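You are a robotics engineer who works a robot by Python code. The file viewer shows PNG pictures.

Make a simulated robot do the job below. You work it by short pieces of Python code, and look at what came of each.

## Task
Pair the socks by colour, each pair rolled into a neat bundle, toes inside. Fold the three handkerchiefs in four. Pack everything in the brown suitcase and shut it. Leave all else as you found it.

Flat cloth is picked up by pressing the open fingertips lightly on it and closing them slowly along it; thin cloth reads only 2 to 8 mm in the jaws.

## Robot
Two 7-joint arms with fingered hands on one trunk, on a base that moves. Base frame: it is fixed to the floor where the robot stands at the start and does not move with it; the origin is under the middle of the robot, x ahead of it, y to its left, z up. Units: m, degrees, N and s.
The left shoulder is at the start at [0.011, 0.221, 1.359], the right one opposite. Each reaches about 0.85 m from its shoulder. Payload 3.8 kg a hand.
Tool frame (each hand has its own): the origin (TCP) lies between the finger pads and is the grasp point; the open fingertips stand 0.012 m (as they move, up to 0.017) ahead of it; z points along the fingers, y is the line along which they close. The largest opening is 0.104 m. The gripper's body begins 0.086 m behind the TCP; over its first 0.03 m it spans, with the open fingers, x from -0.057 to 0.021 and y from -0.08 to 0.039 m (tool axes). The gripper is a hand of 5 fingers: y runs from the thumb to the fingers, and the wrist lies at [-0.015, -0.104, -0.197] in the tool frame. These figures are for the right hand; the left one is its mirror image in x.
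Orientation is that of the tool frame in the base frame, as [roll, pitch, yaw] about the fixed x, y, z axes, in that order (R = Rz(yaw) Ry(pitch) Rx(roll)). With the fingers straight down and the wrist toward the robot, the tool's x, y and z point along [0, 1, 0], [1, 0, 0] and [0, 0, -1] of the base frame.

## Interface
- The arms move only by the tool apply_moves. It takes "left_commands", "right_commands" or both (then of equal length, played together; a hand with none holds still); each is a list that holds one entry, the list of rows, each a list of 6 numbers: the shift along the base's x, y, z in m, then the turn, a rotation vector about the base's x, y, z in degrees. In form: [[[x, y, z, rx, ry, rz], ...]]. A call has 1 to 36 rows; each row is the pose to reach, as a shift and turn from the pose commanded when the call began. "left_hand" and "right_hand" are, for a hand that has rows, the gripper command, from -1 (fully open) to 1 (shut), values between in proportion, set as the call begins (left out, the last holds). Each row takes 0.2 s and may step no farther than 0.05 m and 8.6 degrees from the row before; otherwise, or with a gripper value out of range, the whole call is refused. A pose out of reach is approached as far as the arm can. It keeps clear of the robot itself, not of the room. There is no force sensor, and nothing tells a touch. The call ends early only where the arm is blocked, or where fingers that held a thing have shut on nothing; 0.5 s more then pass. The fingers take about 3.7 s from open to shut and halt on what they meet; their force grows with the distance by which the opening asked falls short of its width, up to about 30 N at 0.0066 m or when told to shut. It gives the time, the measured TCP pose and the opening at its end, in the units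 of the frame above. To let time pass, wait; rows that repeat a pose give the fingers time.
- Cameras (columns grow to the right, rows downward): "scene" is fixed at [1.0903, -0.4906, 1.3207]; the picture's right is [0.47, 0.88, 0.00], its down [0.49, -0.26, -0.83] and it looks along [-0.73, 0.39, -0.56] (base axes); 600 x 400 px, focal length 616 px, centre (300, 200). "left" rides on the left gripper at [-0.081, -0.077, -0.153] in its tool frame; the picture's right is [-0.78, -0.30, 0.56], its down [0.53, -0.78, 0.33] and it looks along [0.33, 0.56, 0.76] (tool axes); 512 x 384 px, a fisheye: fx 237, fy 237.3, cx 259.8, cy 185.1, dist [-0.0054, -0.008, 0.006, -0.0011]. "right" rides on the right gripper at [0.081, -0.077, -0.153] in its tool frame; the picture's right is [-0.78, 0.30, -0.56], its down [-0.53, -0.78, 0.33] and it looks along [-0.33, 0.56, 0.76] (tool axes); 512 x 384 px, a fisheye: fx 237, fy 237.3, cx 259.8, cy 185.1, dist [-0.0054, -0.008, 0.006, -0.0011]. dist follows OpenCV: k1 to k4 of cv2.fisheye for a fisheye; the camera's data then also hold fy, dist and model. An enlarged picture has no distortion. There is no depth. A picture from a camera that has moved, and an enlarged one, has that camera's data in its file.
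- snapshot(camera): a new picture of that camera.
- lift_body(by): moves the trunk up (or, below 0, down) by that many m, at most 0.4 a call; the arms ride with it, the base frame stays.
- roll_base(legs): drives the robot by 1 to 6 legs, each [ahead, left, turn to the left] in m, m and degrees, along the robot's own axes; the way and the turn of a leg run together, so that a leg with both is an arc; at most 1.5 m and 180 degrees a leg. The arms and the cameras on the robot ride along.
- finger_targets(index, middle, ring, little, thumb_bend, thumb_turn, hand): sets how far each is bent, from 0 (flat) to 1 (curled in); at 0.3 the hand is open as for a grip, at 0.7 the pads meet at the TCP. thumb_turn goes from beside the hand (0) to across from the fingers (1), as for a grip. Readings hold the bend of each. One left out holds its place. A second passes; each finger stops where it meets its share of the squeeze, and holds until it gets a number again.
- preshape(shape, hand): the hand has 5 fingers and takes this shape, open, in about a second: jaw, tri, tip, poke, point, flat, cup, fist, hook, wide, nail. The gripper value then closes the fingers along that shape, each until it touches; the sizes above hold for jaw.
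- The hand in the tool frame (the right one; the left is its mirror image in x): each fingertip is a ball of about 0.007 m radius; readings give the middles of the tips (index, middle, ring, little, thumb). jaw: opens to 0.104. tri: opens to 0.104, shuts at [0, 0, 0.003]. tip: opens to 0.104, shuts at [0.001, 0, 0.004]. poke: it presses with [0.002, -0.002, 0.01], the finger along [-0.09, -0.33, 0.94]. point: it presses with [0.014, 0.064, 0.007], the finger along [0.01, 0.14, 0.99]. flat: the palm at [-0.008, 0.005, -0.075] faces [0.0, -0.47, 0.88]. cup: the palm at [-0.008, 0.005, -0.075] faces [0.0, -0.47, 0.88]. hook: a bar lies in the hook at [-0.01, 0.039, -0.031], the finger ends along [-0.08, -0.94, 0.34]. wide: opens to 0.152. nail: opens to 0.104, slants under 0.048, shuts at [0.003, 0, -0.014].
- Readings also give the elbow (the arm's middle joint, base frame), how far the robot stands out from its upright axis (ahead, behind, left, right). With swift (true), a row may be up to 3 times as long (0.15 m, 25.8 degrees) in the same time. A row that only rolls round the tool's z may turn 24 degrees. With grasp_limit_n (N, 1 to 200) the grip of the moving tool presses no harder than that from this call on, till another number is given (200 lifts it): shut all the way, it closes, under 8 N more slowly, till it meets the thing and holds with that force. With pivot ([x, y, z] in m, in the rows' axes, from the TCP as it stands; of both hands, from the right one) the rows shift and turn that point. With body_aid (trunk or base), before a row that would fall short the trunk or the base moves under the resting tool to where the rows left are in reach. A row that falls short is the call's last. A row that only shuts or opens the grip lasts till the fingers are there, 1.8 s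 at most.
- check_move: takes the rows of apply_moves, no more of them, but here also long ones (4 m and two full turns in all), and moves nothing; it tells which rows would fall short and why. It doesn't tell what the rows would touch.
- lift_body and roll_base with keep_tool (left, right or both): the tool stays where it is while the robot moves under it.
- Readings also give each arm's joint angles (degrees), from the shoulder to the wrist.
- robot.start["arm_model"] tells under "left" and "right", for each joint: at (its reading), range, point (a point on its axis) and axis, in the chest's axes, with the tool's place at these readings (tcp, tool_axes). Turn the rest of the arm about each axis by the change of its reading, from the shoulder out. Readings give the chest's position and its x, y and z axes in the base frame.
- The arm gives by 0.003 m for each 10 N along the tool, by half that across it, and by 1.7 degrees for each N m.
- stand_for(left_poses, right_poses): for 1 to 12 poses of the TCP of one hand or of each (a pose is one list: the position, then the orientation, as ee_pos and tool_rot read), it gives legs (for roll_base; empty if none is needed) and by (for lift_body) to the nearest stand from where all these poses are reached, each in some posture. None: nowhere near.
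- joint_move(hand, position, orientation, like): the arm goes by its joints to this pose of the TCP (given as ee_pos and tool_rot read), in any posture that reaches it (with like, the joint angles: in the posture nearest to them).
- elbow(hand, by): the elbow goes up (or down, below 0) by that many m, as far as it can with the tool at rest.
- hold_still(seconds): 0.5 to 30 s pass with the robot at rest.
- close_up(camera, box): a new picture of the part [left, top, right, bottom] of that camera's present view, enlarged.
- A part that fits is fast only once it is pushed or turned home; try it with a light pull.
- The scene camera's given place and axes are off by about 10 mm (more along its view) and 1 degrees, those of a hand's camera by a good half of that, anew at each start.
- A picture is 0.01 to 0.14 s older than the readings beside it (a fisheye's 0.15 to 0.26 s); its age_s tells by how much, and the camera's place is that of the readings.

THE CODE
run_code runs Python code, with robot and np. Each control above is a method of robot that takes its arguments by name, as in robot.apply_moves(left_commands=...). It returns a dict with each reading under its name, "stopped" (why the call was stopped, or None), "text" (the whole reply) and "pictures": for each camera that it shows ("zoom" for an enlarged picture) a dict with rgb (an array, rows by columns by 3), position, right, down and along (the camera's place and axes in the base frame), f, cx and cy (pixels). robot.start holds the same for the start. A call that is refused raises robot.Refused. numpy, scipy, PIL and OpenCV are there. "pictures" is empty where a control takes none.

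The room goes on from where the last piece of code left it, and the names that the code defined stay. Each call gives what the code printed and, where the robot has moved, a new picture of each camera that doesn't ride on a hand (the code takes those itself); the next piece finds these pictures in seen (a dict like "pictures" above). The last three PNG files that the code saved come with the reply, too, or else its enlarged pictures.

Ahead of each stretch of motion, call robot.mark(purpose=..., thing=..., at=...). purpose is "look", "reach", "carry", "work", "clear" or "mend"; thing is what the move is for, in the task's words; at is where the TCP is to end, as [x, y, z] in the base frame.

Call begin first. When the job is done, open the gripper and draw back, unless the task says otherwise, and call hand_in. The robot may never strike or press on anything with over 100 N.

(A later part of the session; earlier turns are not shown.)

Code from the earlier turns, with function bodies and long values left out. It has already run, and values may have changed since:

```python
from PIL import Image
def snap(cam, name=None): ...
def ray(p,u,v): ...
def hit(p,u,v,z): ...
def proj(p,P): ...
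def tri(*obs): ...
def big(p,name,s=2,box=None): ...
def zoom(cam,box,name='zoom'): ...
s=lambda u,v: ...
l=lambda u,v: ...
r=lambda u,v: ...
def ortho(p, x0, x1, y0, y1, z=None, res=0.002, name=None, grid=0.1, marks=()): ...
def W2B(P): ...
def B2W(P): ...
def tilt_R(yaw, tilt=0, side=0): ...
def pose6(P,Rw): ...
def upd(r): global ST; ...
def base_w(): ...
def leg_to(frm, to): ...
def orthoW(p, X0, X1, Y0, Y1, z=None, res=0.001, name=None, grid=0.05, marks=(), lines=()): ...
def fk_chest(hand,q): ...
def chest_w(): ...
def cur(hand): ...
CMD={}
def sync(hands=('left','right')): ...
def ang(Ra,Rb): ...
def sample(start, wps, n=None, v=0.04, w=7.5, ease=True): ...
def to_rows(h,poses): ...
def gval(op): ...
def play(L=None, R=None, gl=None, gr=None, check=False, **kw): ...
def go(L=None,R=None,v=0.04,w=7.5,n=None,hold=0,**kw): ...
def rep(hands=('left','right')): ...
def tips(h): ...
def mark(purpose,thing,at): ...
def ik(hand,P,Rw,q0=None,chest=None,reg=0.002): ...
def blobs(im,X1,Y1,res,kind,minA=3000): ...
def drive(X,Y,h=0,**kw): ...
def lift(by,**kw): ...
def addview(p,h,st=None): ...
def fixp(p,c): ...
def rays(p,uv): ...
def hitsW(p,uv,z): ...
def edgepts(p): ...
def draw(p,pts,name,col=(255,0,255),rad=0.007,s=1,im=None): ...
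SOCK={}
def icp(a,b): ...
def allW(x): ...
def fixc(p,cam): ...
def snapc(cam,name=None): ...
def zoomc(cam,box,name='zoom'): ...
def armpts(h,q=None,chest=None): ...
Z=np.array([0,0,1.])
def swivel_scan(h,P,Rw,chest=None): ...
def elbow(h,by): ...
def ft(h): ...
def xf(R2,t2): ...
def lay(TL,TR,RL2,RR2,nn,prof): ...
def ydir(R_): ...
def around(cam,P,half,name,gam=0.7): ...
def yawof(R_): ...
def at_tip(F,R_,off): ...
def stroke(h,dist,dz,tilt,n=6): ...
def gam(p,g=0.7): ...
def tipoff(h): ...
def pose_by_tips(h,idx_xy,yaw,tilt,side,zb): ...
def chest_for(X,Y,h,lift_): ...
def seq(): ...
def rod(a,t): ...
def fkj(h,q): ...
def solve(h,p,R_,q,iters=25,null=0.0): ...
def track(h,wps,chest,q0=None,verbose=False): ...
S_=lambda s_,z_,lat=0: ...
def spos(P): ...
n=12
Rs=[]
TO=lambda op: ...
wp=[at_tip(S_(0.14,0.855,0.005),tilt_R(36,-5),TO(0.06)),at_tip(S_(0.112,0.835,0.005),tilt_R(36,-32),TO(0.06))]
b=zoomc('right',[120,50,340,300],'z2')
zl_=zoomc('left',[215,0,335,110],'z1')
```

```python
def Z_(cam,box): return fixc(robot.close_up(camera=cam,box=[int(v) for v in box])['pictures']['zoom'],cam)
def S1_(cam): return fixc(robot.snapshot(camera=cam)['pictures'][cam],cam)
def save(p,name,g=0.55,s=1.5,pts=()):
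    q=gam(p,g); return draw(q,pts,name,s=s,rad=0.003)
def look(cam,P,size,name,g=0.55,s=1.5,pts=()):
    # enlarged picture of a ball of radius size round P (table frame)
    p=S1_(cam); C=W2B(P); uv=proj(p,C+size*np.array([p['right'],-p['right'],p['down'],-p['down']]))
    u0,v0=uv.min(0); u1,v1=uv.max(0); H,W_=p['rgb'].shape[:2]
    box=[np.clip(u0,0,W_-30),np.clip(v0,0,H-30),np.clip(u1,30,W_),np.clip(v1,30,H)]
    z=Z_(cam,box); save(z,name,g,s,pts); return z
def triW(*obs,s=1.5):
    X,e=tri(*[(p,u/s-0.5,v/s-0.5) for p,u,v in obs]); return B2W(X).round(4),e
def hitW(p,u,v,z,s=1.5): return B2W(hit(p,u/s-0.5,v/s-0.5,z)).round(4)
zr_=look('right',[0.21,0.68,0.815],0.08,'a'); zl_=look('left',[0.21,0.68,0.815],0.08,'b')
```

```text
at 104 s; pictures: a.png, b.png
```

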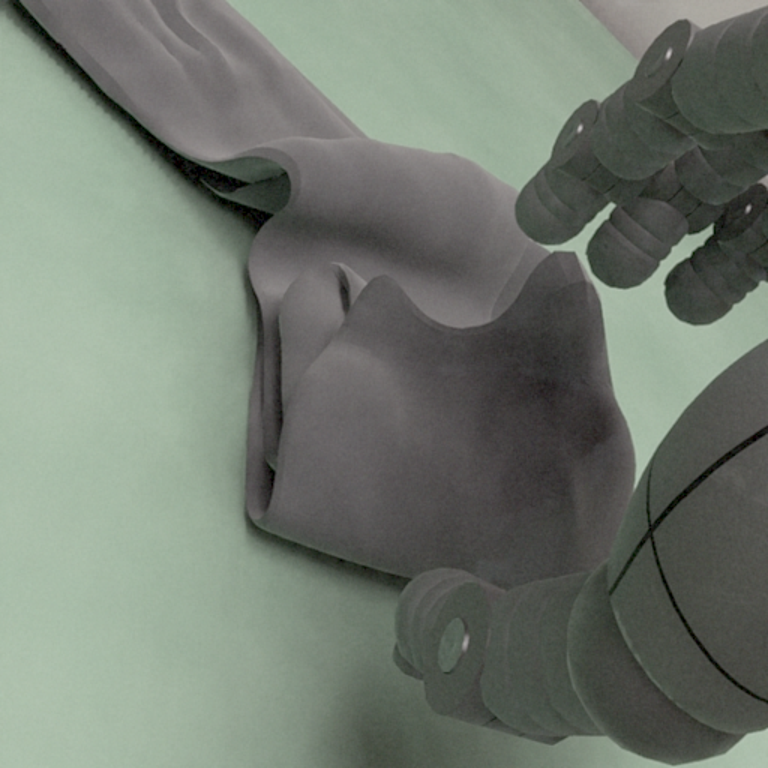

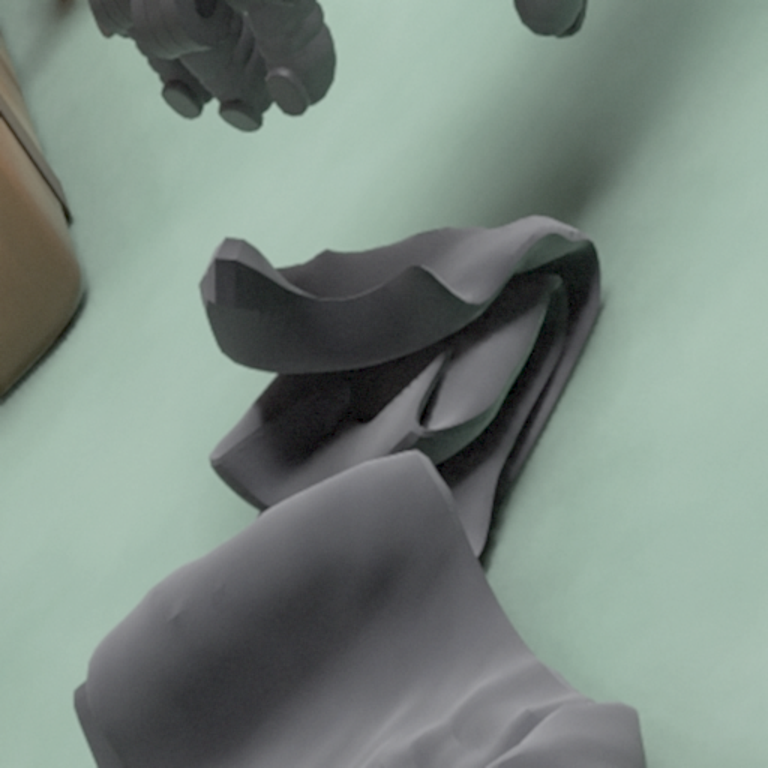

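```python
for nm,a_,b_ in [('toe tip inner',(383,277),(420,266)),('toe tip outer',(565,253),(230,240)),('apex inner',(258,520),(595,255)),('inner toe crest',(340,264),(420,430)),('wave top',(285,150),(418,452))]:
    X,e=triW((zr_,*a_),(zl_,*b_)); print(nm,X,spos(X),e)
print(spos(hitW(zr_,405,580,0.801)),spos(hitW(zr_,258,525,0.801)))
```

```text
toe tip inner [0.1918 0.6922 0.8382] [0.1846 0.0231 0.8382] [0.0011 0.0011]
toe tip outer [0.221  0.6737 0.8597] [ 0.1974 -0.009   0.8597] [0.001 0.001]
apex inner [0.1599 0.6691 0.8045] [0.1452 0.0231 0.8045] [0.0003 0.0003]
inner toe crest [0.208  0.707  0.8217] [0.2064 0.0255 0.8217] [0.0018 0.0018]
wave top [0.2088 0.7348 0.8307] [0.2234 0.0476 0.8307] [0.0007 0.0007]
[ 0.1527 -0.0128  0.801 ] [0.1479 0.0211 0.801 ]
at 104 s; pictures: none, as the robot has not moved
```

```python
FOo=lambda op: np.array([0,op/2+0.007,0.004])
mark('reach','dark socks',S_(0.16,0.815))
Rg=tilt_R(44,-16); op=0.042
Fg=S_(0.189,0.8225,-0.006)
wp=[at_tip(S_(0.170,0.876,-0.004),tilt_R(42,-24),FOo(0.05)),at_tip(S_(0.183,0.85,-0.005),Rg,FOo(op)),at_tip(Fg,Rg,FOo(op))]
go(R=wp,v=0.015,gr=gval(op),hold=1); print(tips('right').round(4),spos(tips('right')[4]))
zr_=look('right',[0.2,0.67,0.815],0.07,'a'); zl_=look('left',[0.2,0.67,0.815],0.07,'b')
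```

```text
t105.6 right [0.1922 0.6513 0.8188] err [-0.0001 -0.0005  0.0002] 0.2 deg open 0.0426 q [104.6, 97.7, -101.6, 121.8, 113.6, -32.0, -38.0]
[[0.2082 0.6755 0.8223]
 [0.2192 0.6623 0.8231]
 [0.2311 0.6497 0.8262]
 [0.2413 0.6393 0.8382]
 [0.1727 0.6329 0.8079]] [ 0.1344 -0.0137  0.8079]
at 106 s; pictures: scene, a.png, b.png
```

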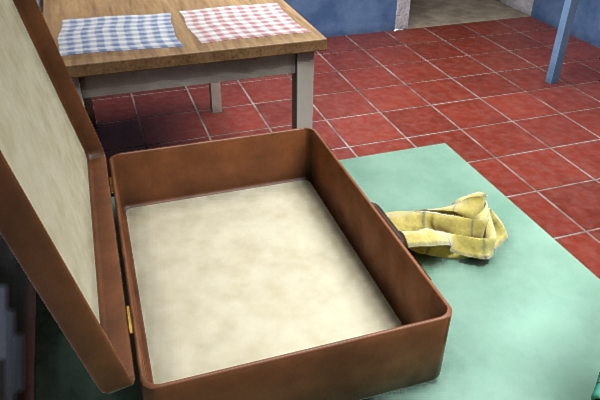

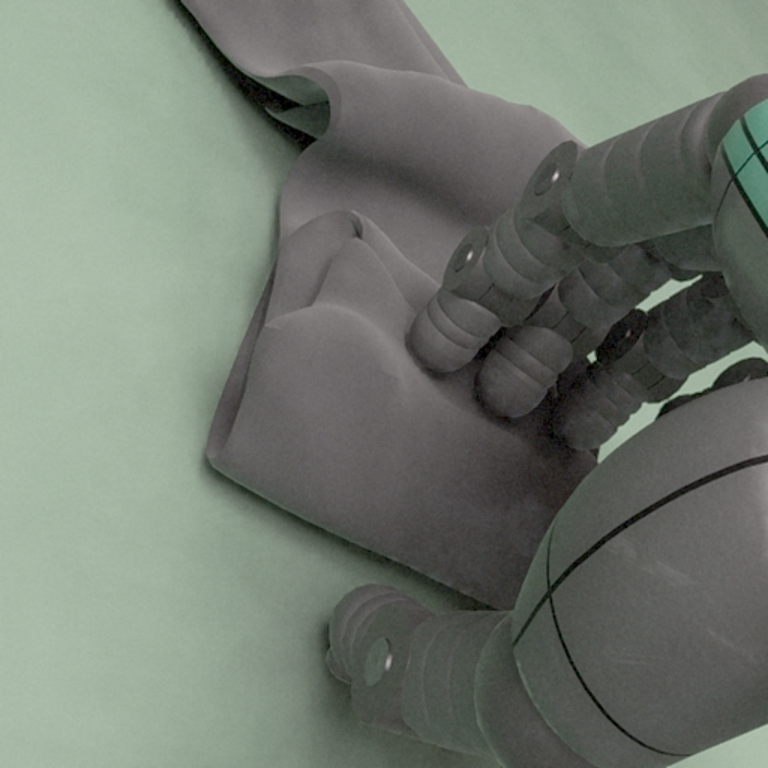

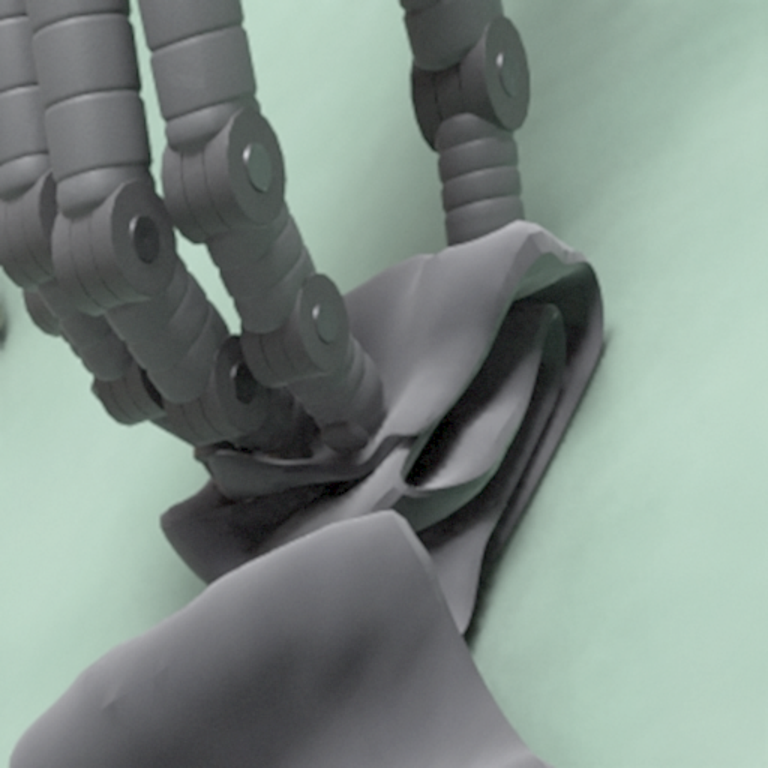

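```python
P0,R0p=CMD['right']
mark('work','dark socks',P0)
Rs=[(P0-Z*0.0045*min(1,(i+1)/6),tilt_R(44,-16-6*min(1,(i+1)/6))) for i in range(9)]
play(R=Rs,gr=1,grasp_limit_n=12); ft('right')
zr_=look('right',[0.195,0.66,0.815],0.07,'a'); zl_=look('left',[0.195,0.66,0.815],0.07,'b')
```

```text
t107.8 right [0.1922 0.6521 0.8154] err [-0.      0.0003  0.0013] 0.2 deg open 0.0 q [105.3, 99.7, -105.9, 121.6, 125.6, -26.3, -52.0]
right tips [[0.0068, 0.0059, 0.0042], [-0.0108, 0.0038, 0.0053], [-0.0283, 0.0015, 0.0007], [-0.0427, 0.0017, -0.0115], [-0.0007, -0.0132, 0.0033]] [0.69, 0.7, 0.71, 0.72, 0.7, 1.0] z [0.8137 0.8119 0.8153 0.8266 0.8074]
at 108 s; pictures: scene, a.png, b.png
```

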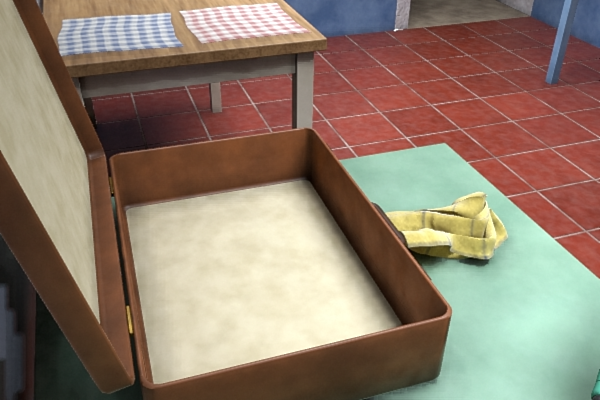

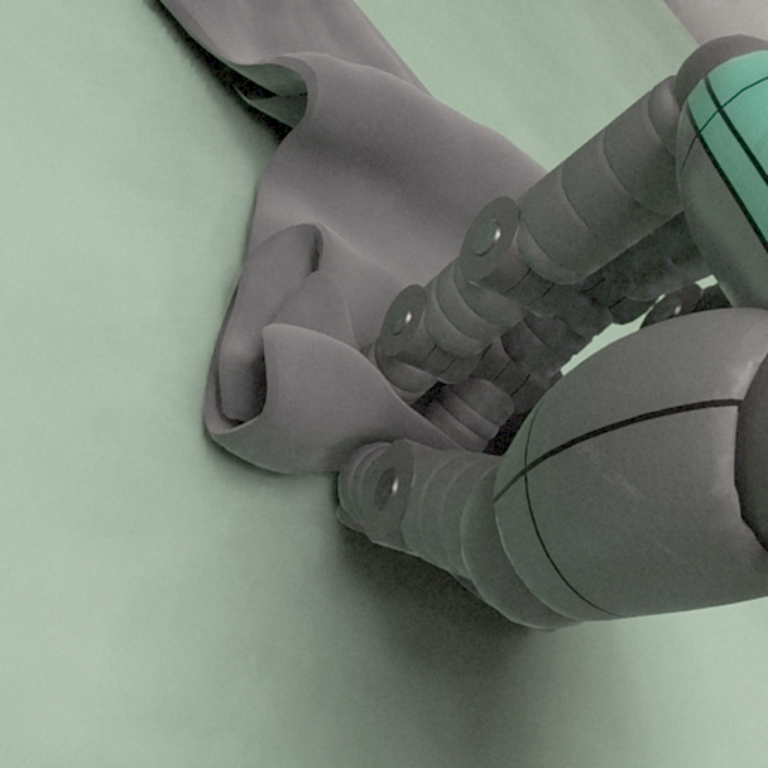

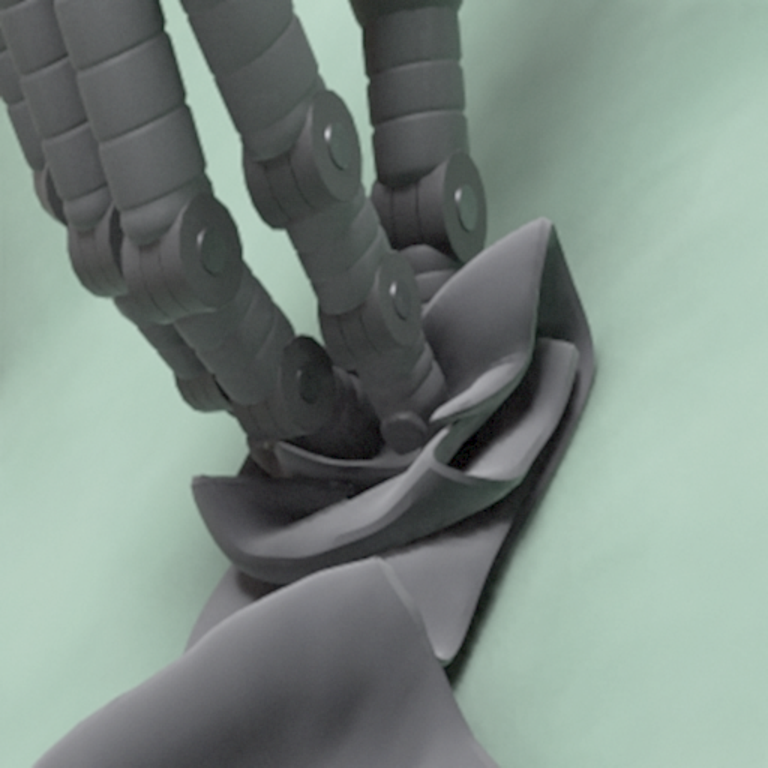

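```python
PO=np.array([0,-0.004,0.004]); Pm,Rm=cur('right'); print(spos(Pm+Rm@PO))
wp=[at_tip(S_(s_,z_,la),tilt_R(yw,t),PO) for s_,z_,la,yw,t in ((0.135,0.818,-0.006,41,-20),(0.116,0.826,0.0,38,-12),(0.125,0.843,0.002,40,5))]
go(R=wp,v=0.014)
zr_=look('right',[0.19,0.665,0.815],0.09,'a'); zl_=look('left',[0.195,0.68,0.815],0.10,'b')
```

```text
[ 0.1592 -0.0099  0.8102]
t109.8 right [0.1589 0.6422 0.8475] err [-0.0004 -0.0007  0.0009] 0.1 deg open 0.0 q [100.2, 93.5, -84.1, 125.7, 95.3, -58.9, -8.9]
at 110 s; pictures: scene, a.png, b.png
```

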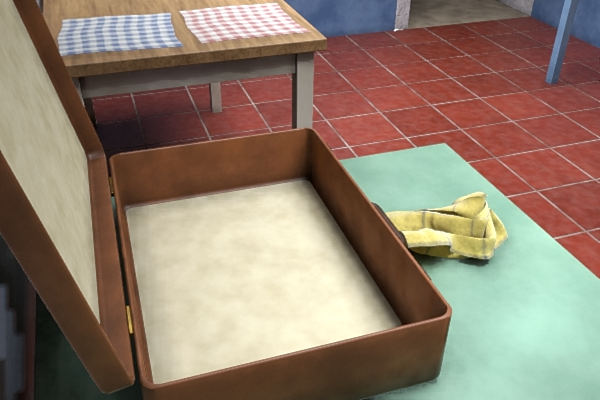

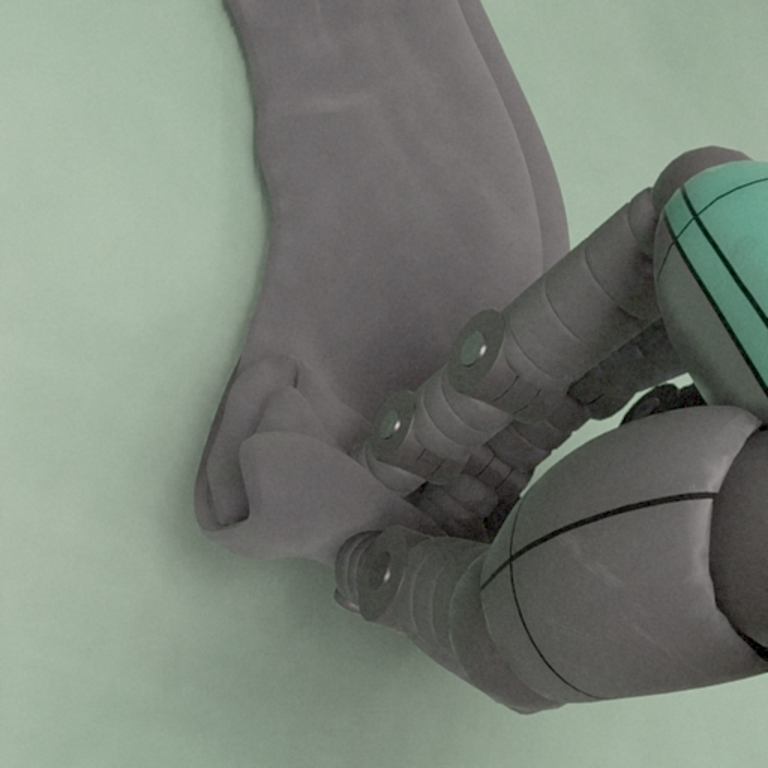

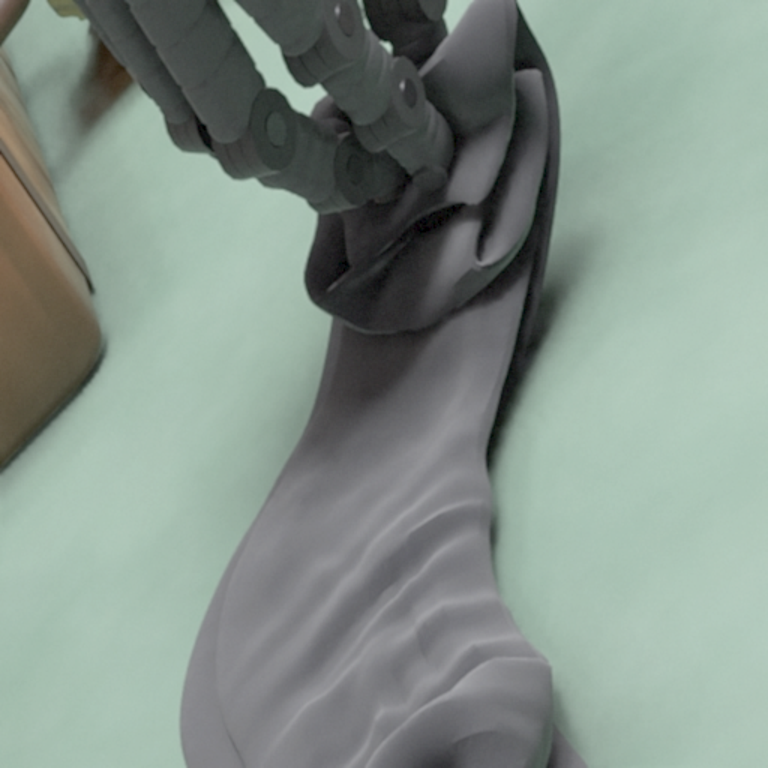

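```python
wp=[at_tip(S_(s_,z_,la),tilt_R(yw,t),PO) for s_,z_,la,yw,t in ((0.143,0.857,0.003,44,30),(0.17,0.860,0.007,52,50),(0.198,0.853,0.014,59,55))]
r_=go(R=wp,v=0.014,check=True)
if 'fall short' not in r_['text']:
    go(R=wp,v=0.014)
    zr_=look('right',[0.2,0.675,0.825],0.08,'a'); zl_=look('left',[0.2,0.685,0.825],0.08,'b')
```

```text
every row is in reach
right fingertips at the last pose, as now bent (base frame): [[1.003, -0.106, 0.846], [0.991, -0.12, 0.847], [0.981, -0.134, 0.852], [0.981, -0.153, 0.858], [0.991, -0.106, 0.861]]
t112.3 right [0.2107 0.6976 0.8524] err [-0.0001  0.0001  0.0004] 0.3 deg open 0.0 q [108.3, 40.9, -93.3, 89.7, 88.7, -106.4, -10.5]
at 113 s; pictures: scene, a.png, b.png
```

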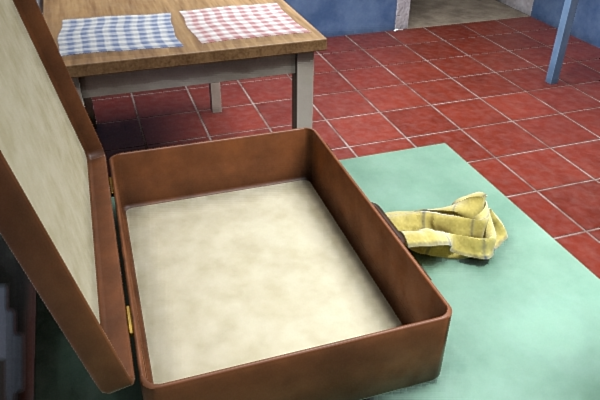

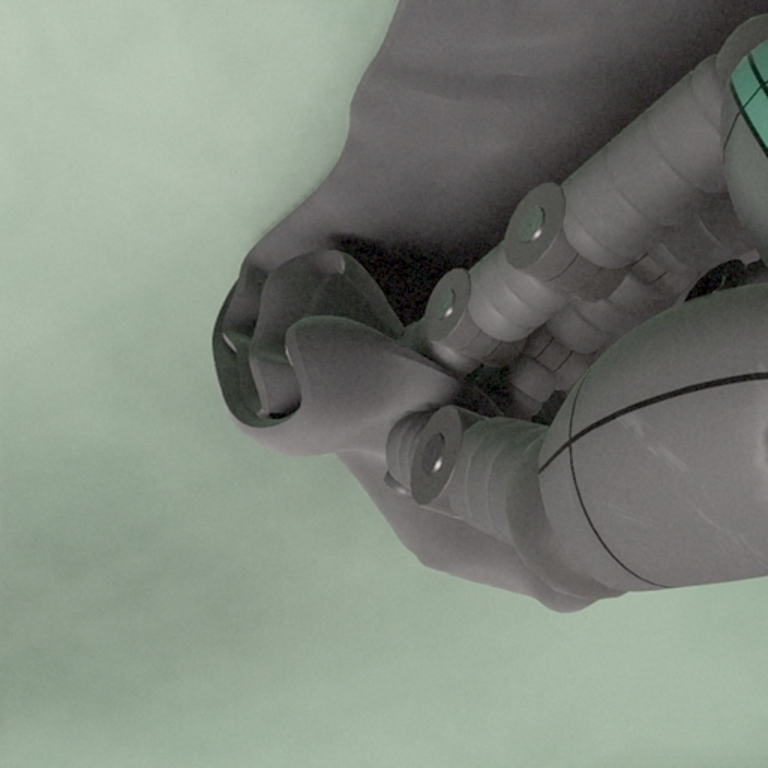

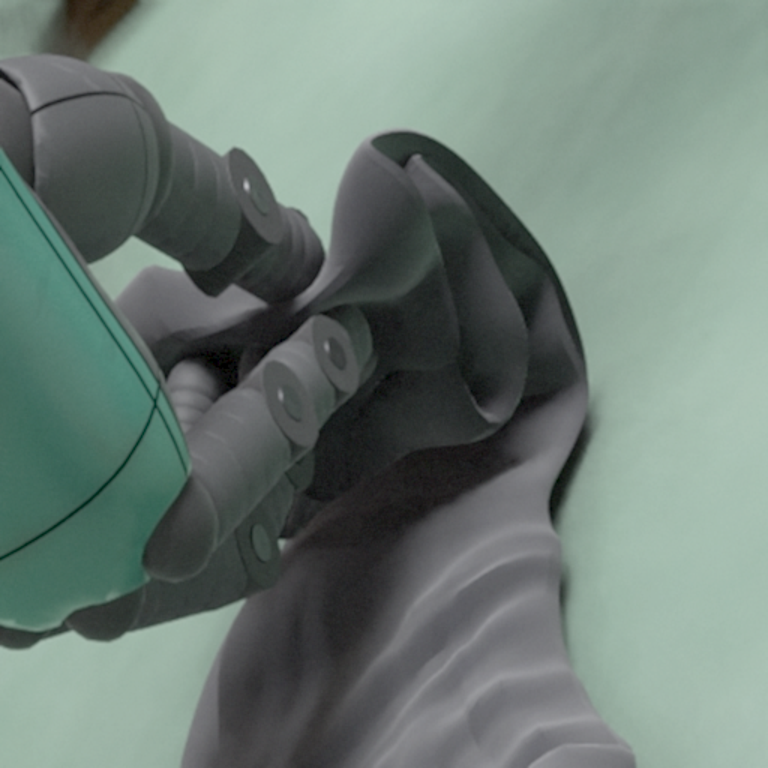

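```python
def tool(h,P): p,r=cur(h); return (r.T@(np.array(P)-p)).round(4)
for nm,a_,b_ in [('idx DIP',(447,307),(333,352)),('idx PIP',(535,222),(287,402)),('idx MCP',(760,50),(175,545)),('thumb IP',(433,455),(250,190)),('inner crest',(340,262),(492,420)),('outer apex',(288,345),(378,138))]:
    X,e=triW((zr_,*a_),(zl_,*b_)); print(nm,X,tool('right',X),spos(X),e)
ft('right')
```

```text
idx DIP [0.205  0.7105 0.8503] [ 0.0116  0.0063 -0.0055] [0.2061 0.0301 0.8503] [0.0004 0.0004]
idx PIP [0.2162 0.7347 0.8596] [ 0.0144  0.0138 -0.0326] [0.2294 0.0431 0.8596] [0.0004 0.0004]
idx MCP [0.2435 0.7714 0.8698] [ 0.0098  0.0315 -0.0757] [0.273  0.0568 0.8698] [0.001 0.001]
thumb IP [0.2028 0.6976 0.8769] [ 0.0067 -0.0225 -0.0107] [0.1967 0.021  0.8769] [0. 0.]
inner crest [0.1852 0.696  0.812 ] [0.0213 0.0247 0.035 ] [0.1815 0.03   0.812 ] [0.0007 0.0007]
outer apex [0.1775 0.7159 0.874 ] [ 0.0378 -0.0187 -0.0113] [0.187  0.0507 0.874 ] [0.0005 0.0005]
right tips [[0.0063, 0.0035, 0.0039], [-0.0111, 0.002, 0.0052], [-0.0279, 0.0, 0.0008], [-0.0427, 0.0017, -0.0115], [0.0016, -0.0131, 0.0039]] [0.69, 0.71, 0.71, 0.72, 0.7, 1.0] z [0.8473 0.8478 0.8521 0.8578 0.8609]
at 113 s; pictures: none, as the robot has not moved
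```

```python
zr_=look('right',[0.22,0.75,0.80],0.16,'a'); zl_=look('left',[0.22,0.78,0.80],0.17,'c')
orthoW(gam(zr_,0.5),0.08,0.35,0.6,0.95,z=0.805,name='a',res=0.0005,lines=[SOCK['dark_near']]);
orthoW(gam(zl_,0.5),0.08,0.35,0.6,0.95,z=0.805,name='b',res=0.0005,lines=[SOCK['dark_near']]);
```

```text
at 117 s; pictures: c.png, a.png, b.png
```

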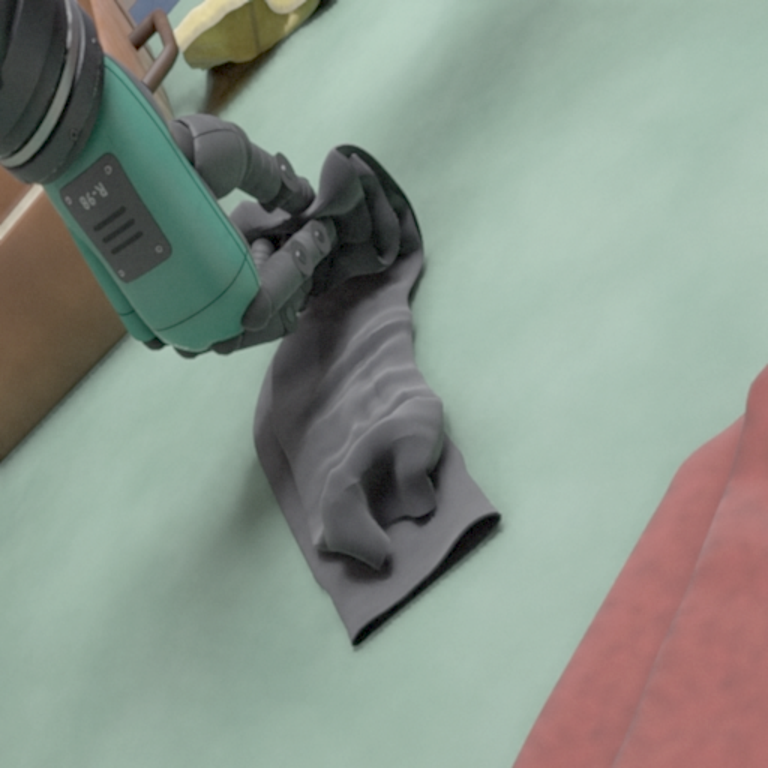

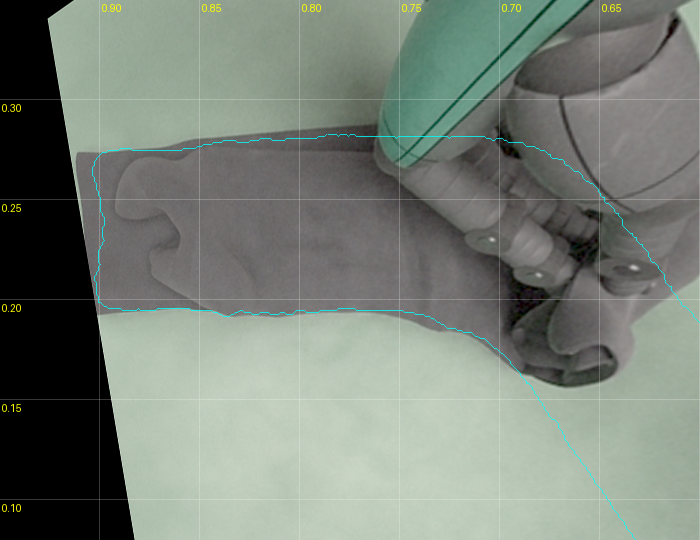

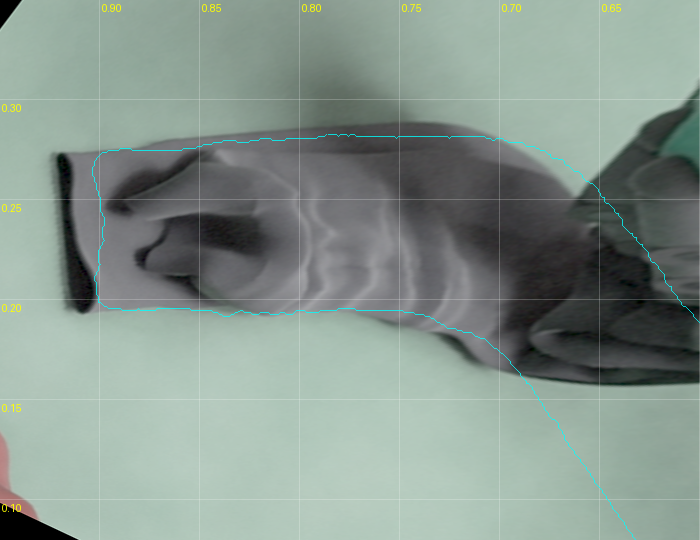

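```python
wp=[at_tip([0.222,0.712,0.848],tilt_R(66,54),PO),at_tip([0.234,0.731,0.838],tilt_R(73,48),PO)]
go(R=wp,v=0.012)
zr_=look('right',[0.22,0.71,0.825],0.08,'a'); zl_=look('left',[0.22,0.71,0.825],0.08,'b')
print(tips('right').round(4))
```

```text
t121.7 right [0.2348 0.7362 0.8375] err [-0.0008 -0.0002 -0.0002] 0.2 deg open 0.0 q [106.1, 37.6, -91.0, 89.5, 86.8, -99.6, -21.2]
[[0.2286 0.7375 0.8323]
 [0.2447 0.7306 0.8325]
 [0.2613 0.7275 0.837 ]
 [0.2785 0.7329 0.844 ]
 [0.2299 0.7255 0.8446]]
at 122 s; pictures: scene, a.png, b.png
```

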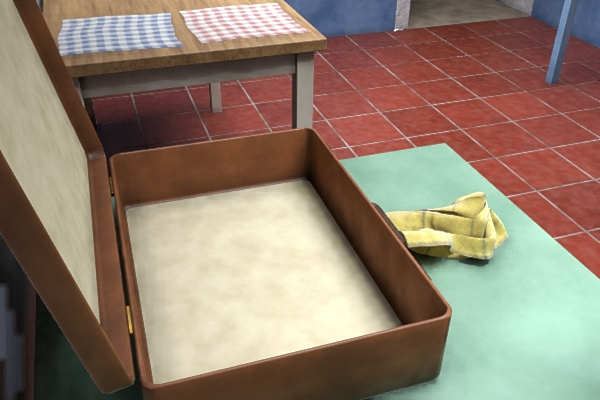

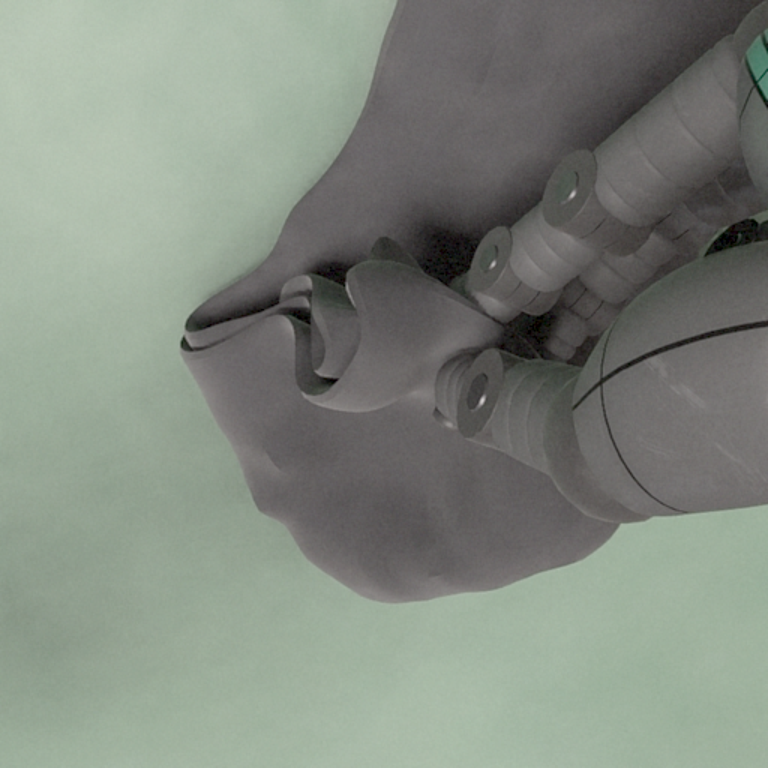

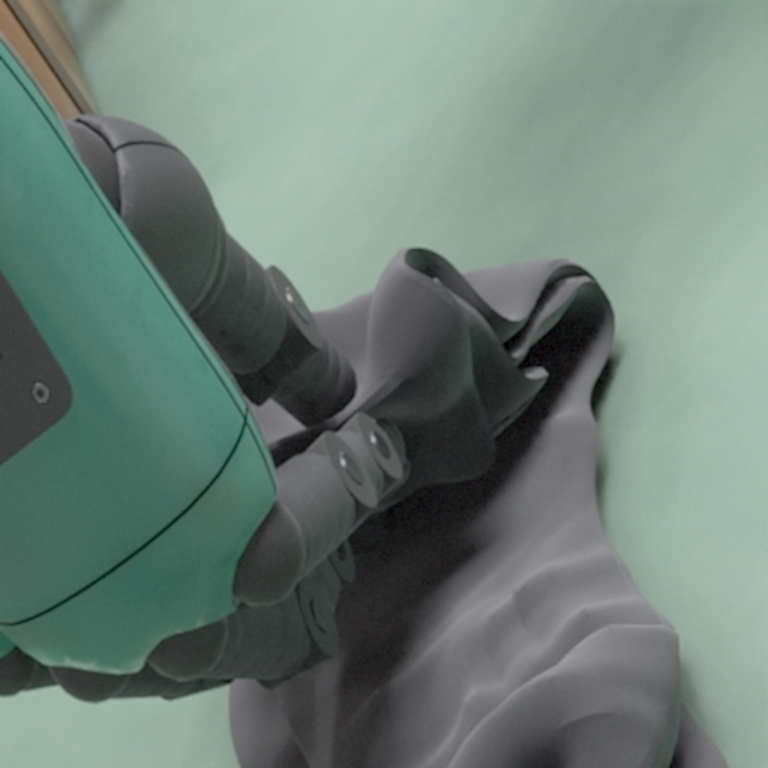

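```python
F0=tips('right')[:2].mean(0); dy=np.array([np.cos(np.radians(73)),np.sin(np.radians(73)),0]); print(F0)
F0=cur('right')[0]+cur('right')[1]@np.array([0,0.003,0.0045])
n=10; Rs=[]
for i in range(n):
    t=(i+1)/n
    Rs.append(at_tip(F0+dy*0.028*t+Z*0.012*t**2,tilt_R(73,48-33*t),[0,0.003+0.028*t,0.0045]))
Rs+=sample(Rs[-1],[(Rs[-1][0]+Z*0.03+dy*0.005,tilt_R(75,0))],3,ease=False)
mark('clear','dark socks',Rs[-1][0])
play(R=Rs,gr=gval(0.075),grasp_limit_n=200); ft('right')
zr_=look('right',[0.22,0.71,0.815],0.08,'a'); zl_=look('left',[0.22,0.71,0.815],0.08,'b')
orthoW(gam(zr_,0.5),0.1,0.35,0.6,0.85,z=0.815,name='c',res=0.0004,lines=[SOCK['dark_near']]);
```

```text
[0.2367 0.734  0.8324]
t124.8 right [0.2357 0.7383 0.8869] err [ 0.     -0.0007  0.0003] 0.3 deg open 0.0734 q [96.0, 65.4, -72.8, 102.5, 111.3, -70.2, -40.5]
right tips [[0.0063, 0.0451, 0.0043], [-0.011, 0.0445, 0.0039], [-0.0277, 0.045, -0.0005], [-0.0431, 0.0459, -0.0137], [0.0002, -0.0459, 0.0031]] [0.41, 0.41, 0.41, 0.42, 0.42, 0.99] z [0.8827 0.8831 0.8876 0.9008 0.8837]
at 125 s; pictures: scene, a.png, b.png, c.png
```

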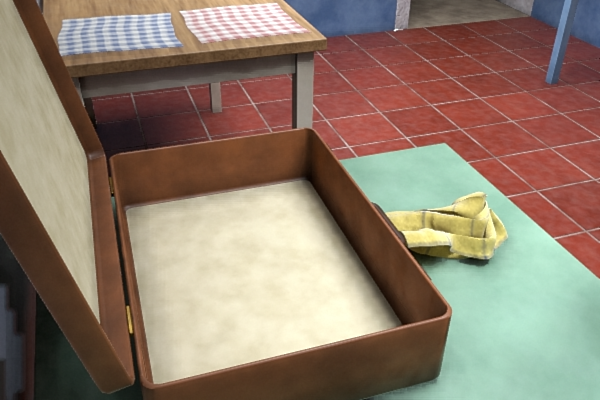

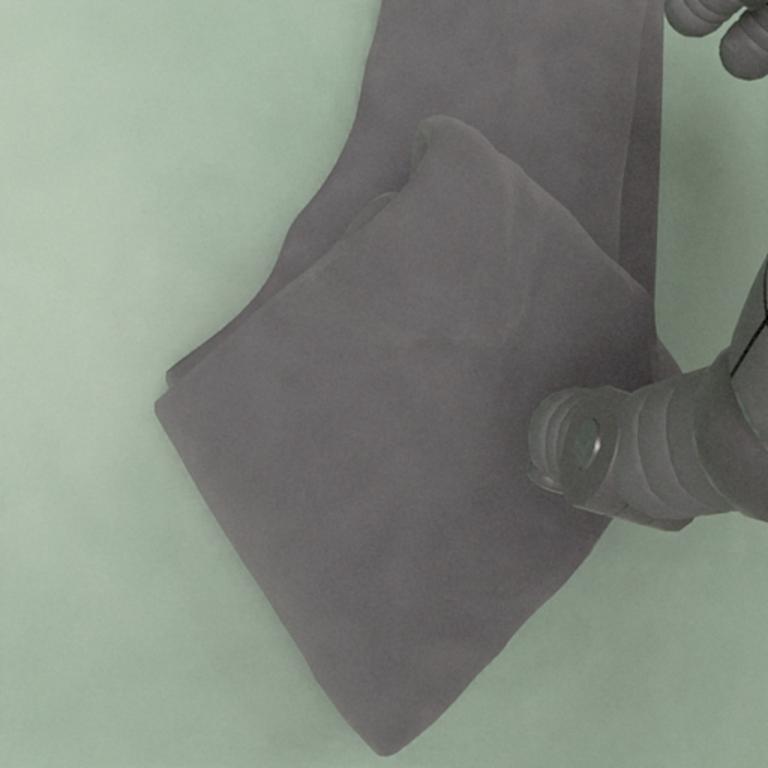

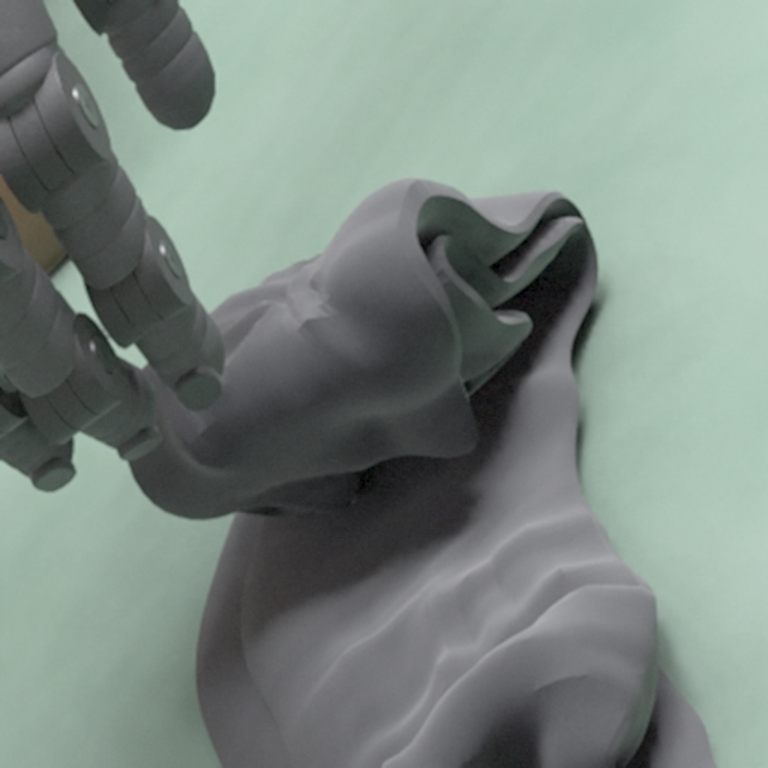

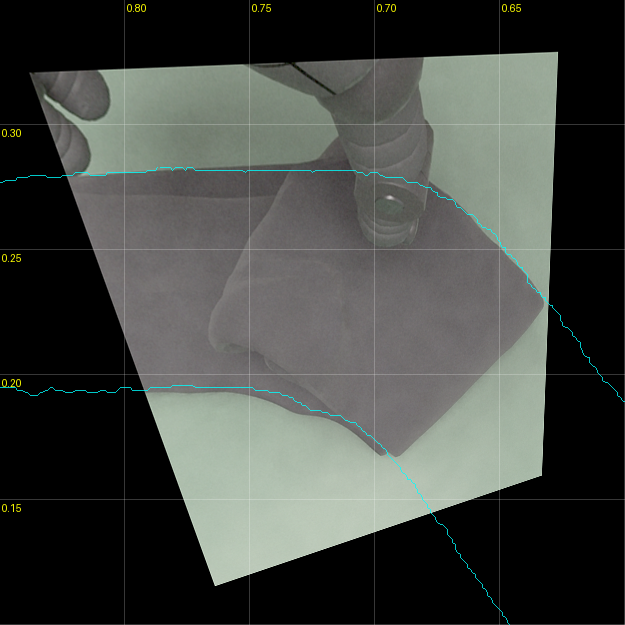

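```python
for nm,a_,b_ in [('core inner top',(420,128),(420,205)),('hinge inner',(158,405),(565,195)),('inner fold',(385,195),(525,318)),('outer front',(680,372),(140,470))]:
    X,e=triW((zr_,*a_),(zl_,*b_)); print(nm,X,e)
print(hitW(zl_,470,452,0.812),hitW(zl_,470,452,0.82),hitW(zl_,360,500,0.808))
```

```text
core inner top [0.195  0.7475 0.8566] [0.0008 0.0008]
hinge inner [0.1686 0.6917 0.8134] [0.0002 0.0002]
inner fold [0.1942 0.7408 0.8259] [0.0067 0.0067]
outer front [0.2732 0.7112 0.8425] [0.0019 0.0019]
[0.2102 0.7434 0.812 ] [0.2095 0.7589 0.82  ] [0.2363 0.7191 0.808 ]
at 125 s; pictures: none, as the robot has not moved
```

```python
def dirv(y): return np.array([np.cos(np.radians(y)),np.sin(np.radians(y)),0])
C=np.array([0.232,0.727,0.835]); Rg=tilt_R(67,-30)
mark('reach','dark socks',C)
wp=[(C+Z*0.04-dirv(67)*0.004,tilt_R(68,-25)),(C,Rg)]
r_=go(R=wp,v=0.02,check=True)
if 'fall short' not in r_['text']:
    go(R=wp,v=0.02,gr=gval(0.06))
    print(tips('right').round(4))
    zr_=look('right',[0.22,0.715,0.82],0.08,'a'); zl_=look('left',[0.22,0.715,0.82],0.08,'b')
```

```text
every row is in reach
right fingertips at the last pose, as now bent (base frame): [[1.063, -0.155, 0.855], [1.054, -0.169, 0.854], [1.044, -0.182, 0.858], [1.031, -0.192, 0.871], [0.993, -0.118, 0.81]]
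t126.6 right [0.2319 0.7266 0.8364] err [-0.0001 -0.0004  0.0014] 0.1 deg open 0.058 q [71.5, 80.1, -68.1, 105.7, 147.4, -42.1, -78.1]
[[0.2399 0.7602 0.8509]
 [0.2548 0.7529 0.8522]
 [0.2703 0.7458 0.8552]
 [0.2827 0.7365 0.8678]
 [0.22   0.6983 0.8154]]
at 127 s; pictures: scene, a.png, b.png
```

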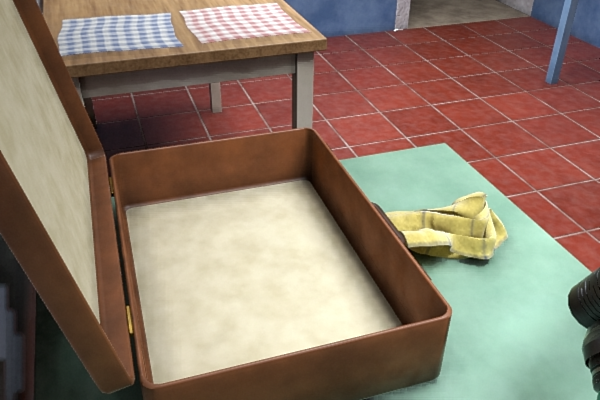

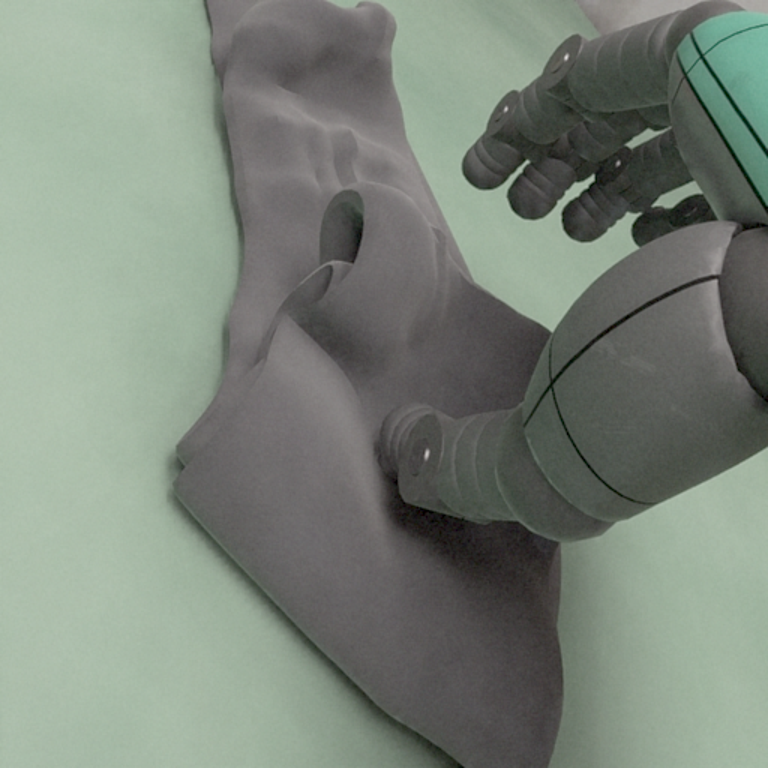

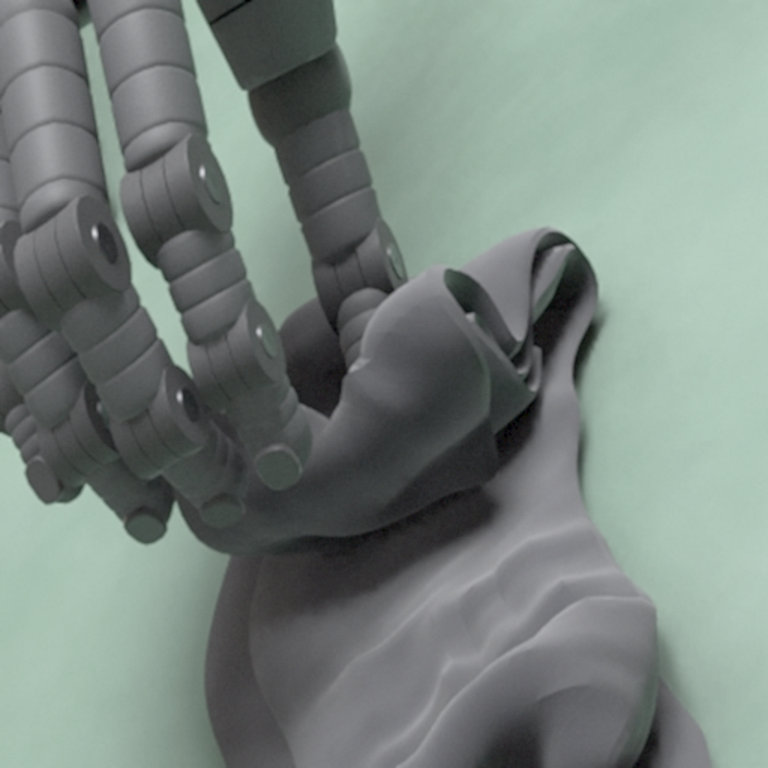

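```python
Tt=tips('right')[4]+Z*0.002; yw=67
A0=at_tip(Tt,tilt_R(yw,-12),[0,-0.0365,0.003])
go(R=[A0])
mark('work','dark socks',A0[0])
Rs=[]
for i in range(11):
    t=min(1,(i+1)/10)
    Rs.append(at_tip(Tt+dirv(yw)*0.012*t+Z*0.002*t,tilt_R(yw,-12-6*t),[0,-0.0365+0.026*t,0.003]))
play(R=Rs,gr=1,grasp_limit_n=10); ft('right')
zr_=look('right',[0.22,0.715,0.82],0.08,'a'); zl_=look('left',[0.22,0.715,0.82],0.08,'b')
```

```text
t129.7 right [0.2335 0.7303 0.828 ] err [-0.0002 -0.0003  0.0001] 0.3 deg open 0.0626 q [87.9, 75.0, -77.8, 107.4, 118.8, -49.2, -48.8]
t132.4 right [0.2278 0.7173 0.8257] err [-0.0005 -0.0004  0.0002] 0.1 deg open 0.0 q [83.0, 79.2, -76.0, 107.2, 129.6, -45.7, -60.5]
right tips [[0.0065, 0.005, 0.0048], [-0.0111, 0.0038, 0.004], [-0.0273, 0.0, -0.0002], [-0.0429, 0.0018, -0.0115], [0.0008, -0.0138, 0.0039]] [0.68, 0.71, 0.72, 0.72, 0.68, 1.0] z [0.8227 0.8231 0.8259 0.8372 0.8177]
at 133 s; pictures: scene, a.png, b.png
```

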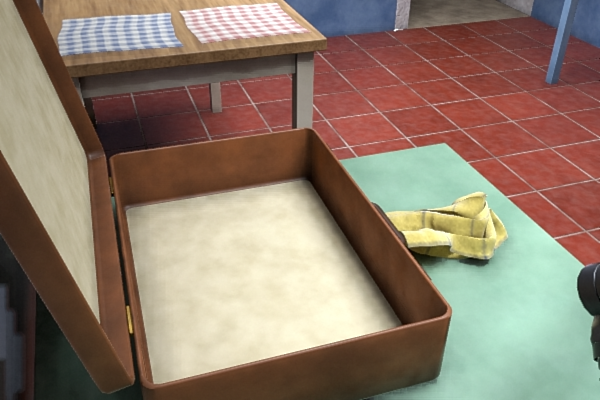

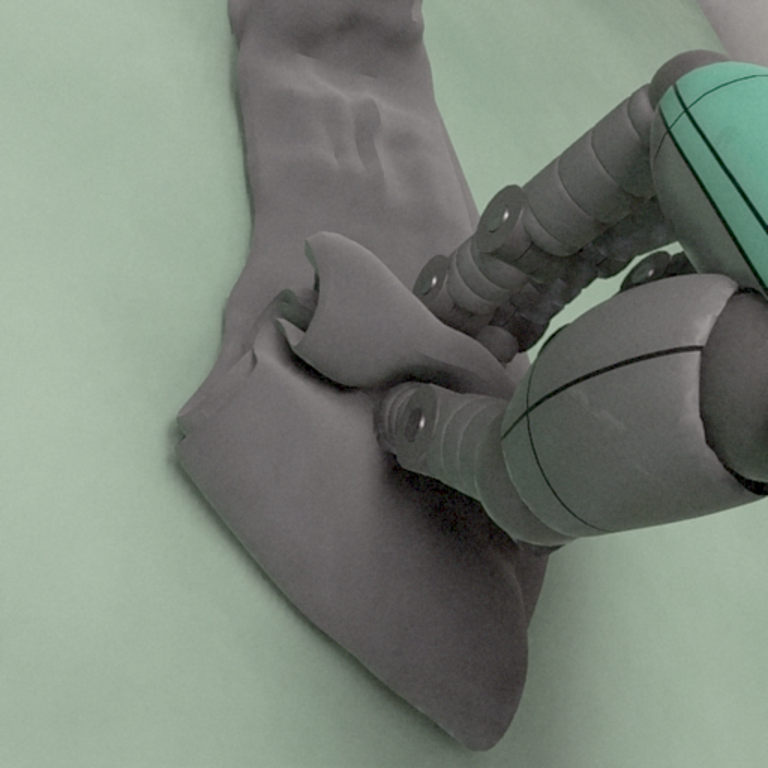

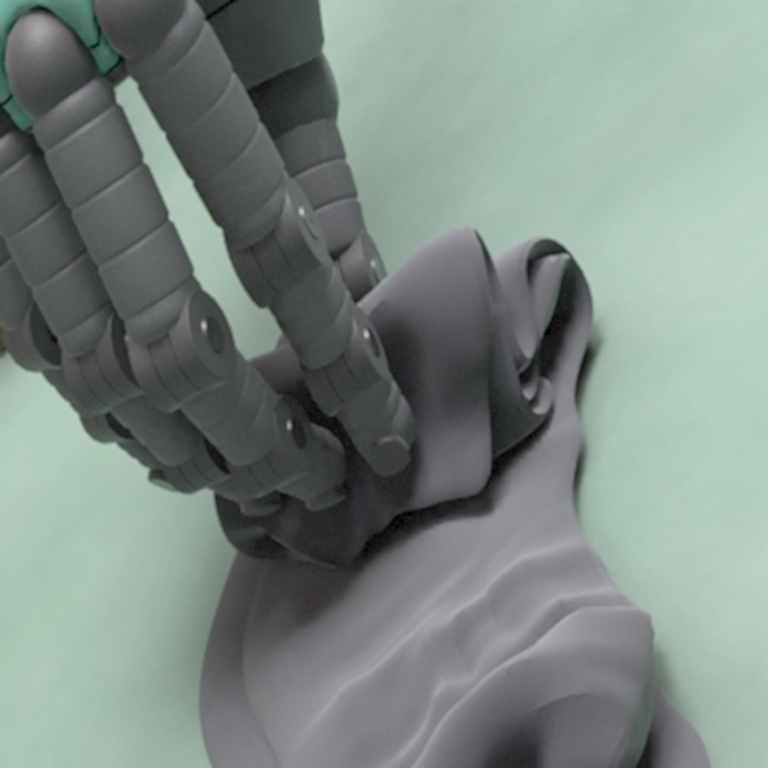

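```python
Pm,Rm=cur('right'); print(spos(Pm+Rm@PO))
wp=[at_tip(S_(s_,z_,la),tilt_R(yw,t),PO) for s_,z_,la,yw,t in ((0.198,0.85,0.014,60,0),(0.155,0.866,0.006,48,25),(0.138,0.858,0.004,43,48),(0.148,0.845,0.004,43,58),(0.172,0.837,0.006,45,56))]
r_=go(R=wp,v=0.015,check=True)
if 'fall short' not in r_['text']:
    go(R=wp,v=0.015)
    zr_=look('right',S_(0.17,0.82),0.08,'a'); zl_=look('left',S_(0.17,0.82),0.08,'b')
```

```text
[0.2263 0.0209 0.8207]
every row is in reach
right fingertips at the last pose, as now bent (base frame): [[0.984, -0.088, 0.83], [0.97, -0.1, 0.831], [0.957, -0.11, 0.836], [0.951, -0.128, 0.841], [0.973, -0.085, 0.846]]
t136.0 right [0.1951 0.6746 0.8361] err [-0.0005 -0.0003  0.0002] 0.1 deg open 0.0 q [106.7, 45.2, -94.4, 88.9, 90.9, -105.7, -1.1]
at 136 s; pictures: scene, a.png, b.png
```

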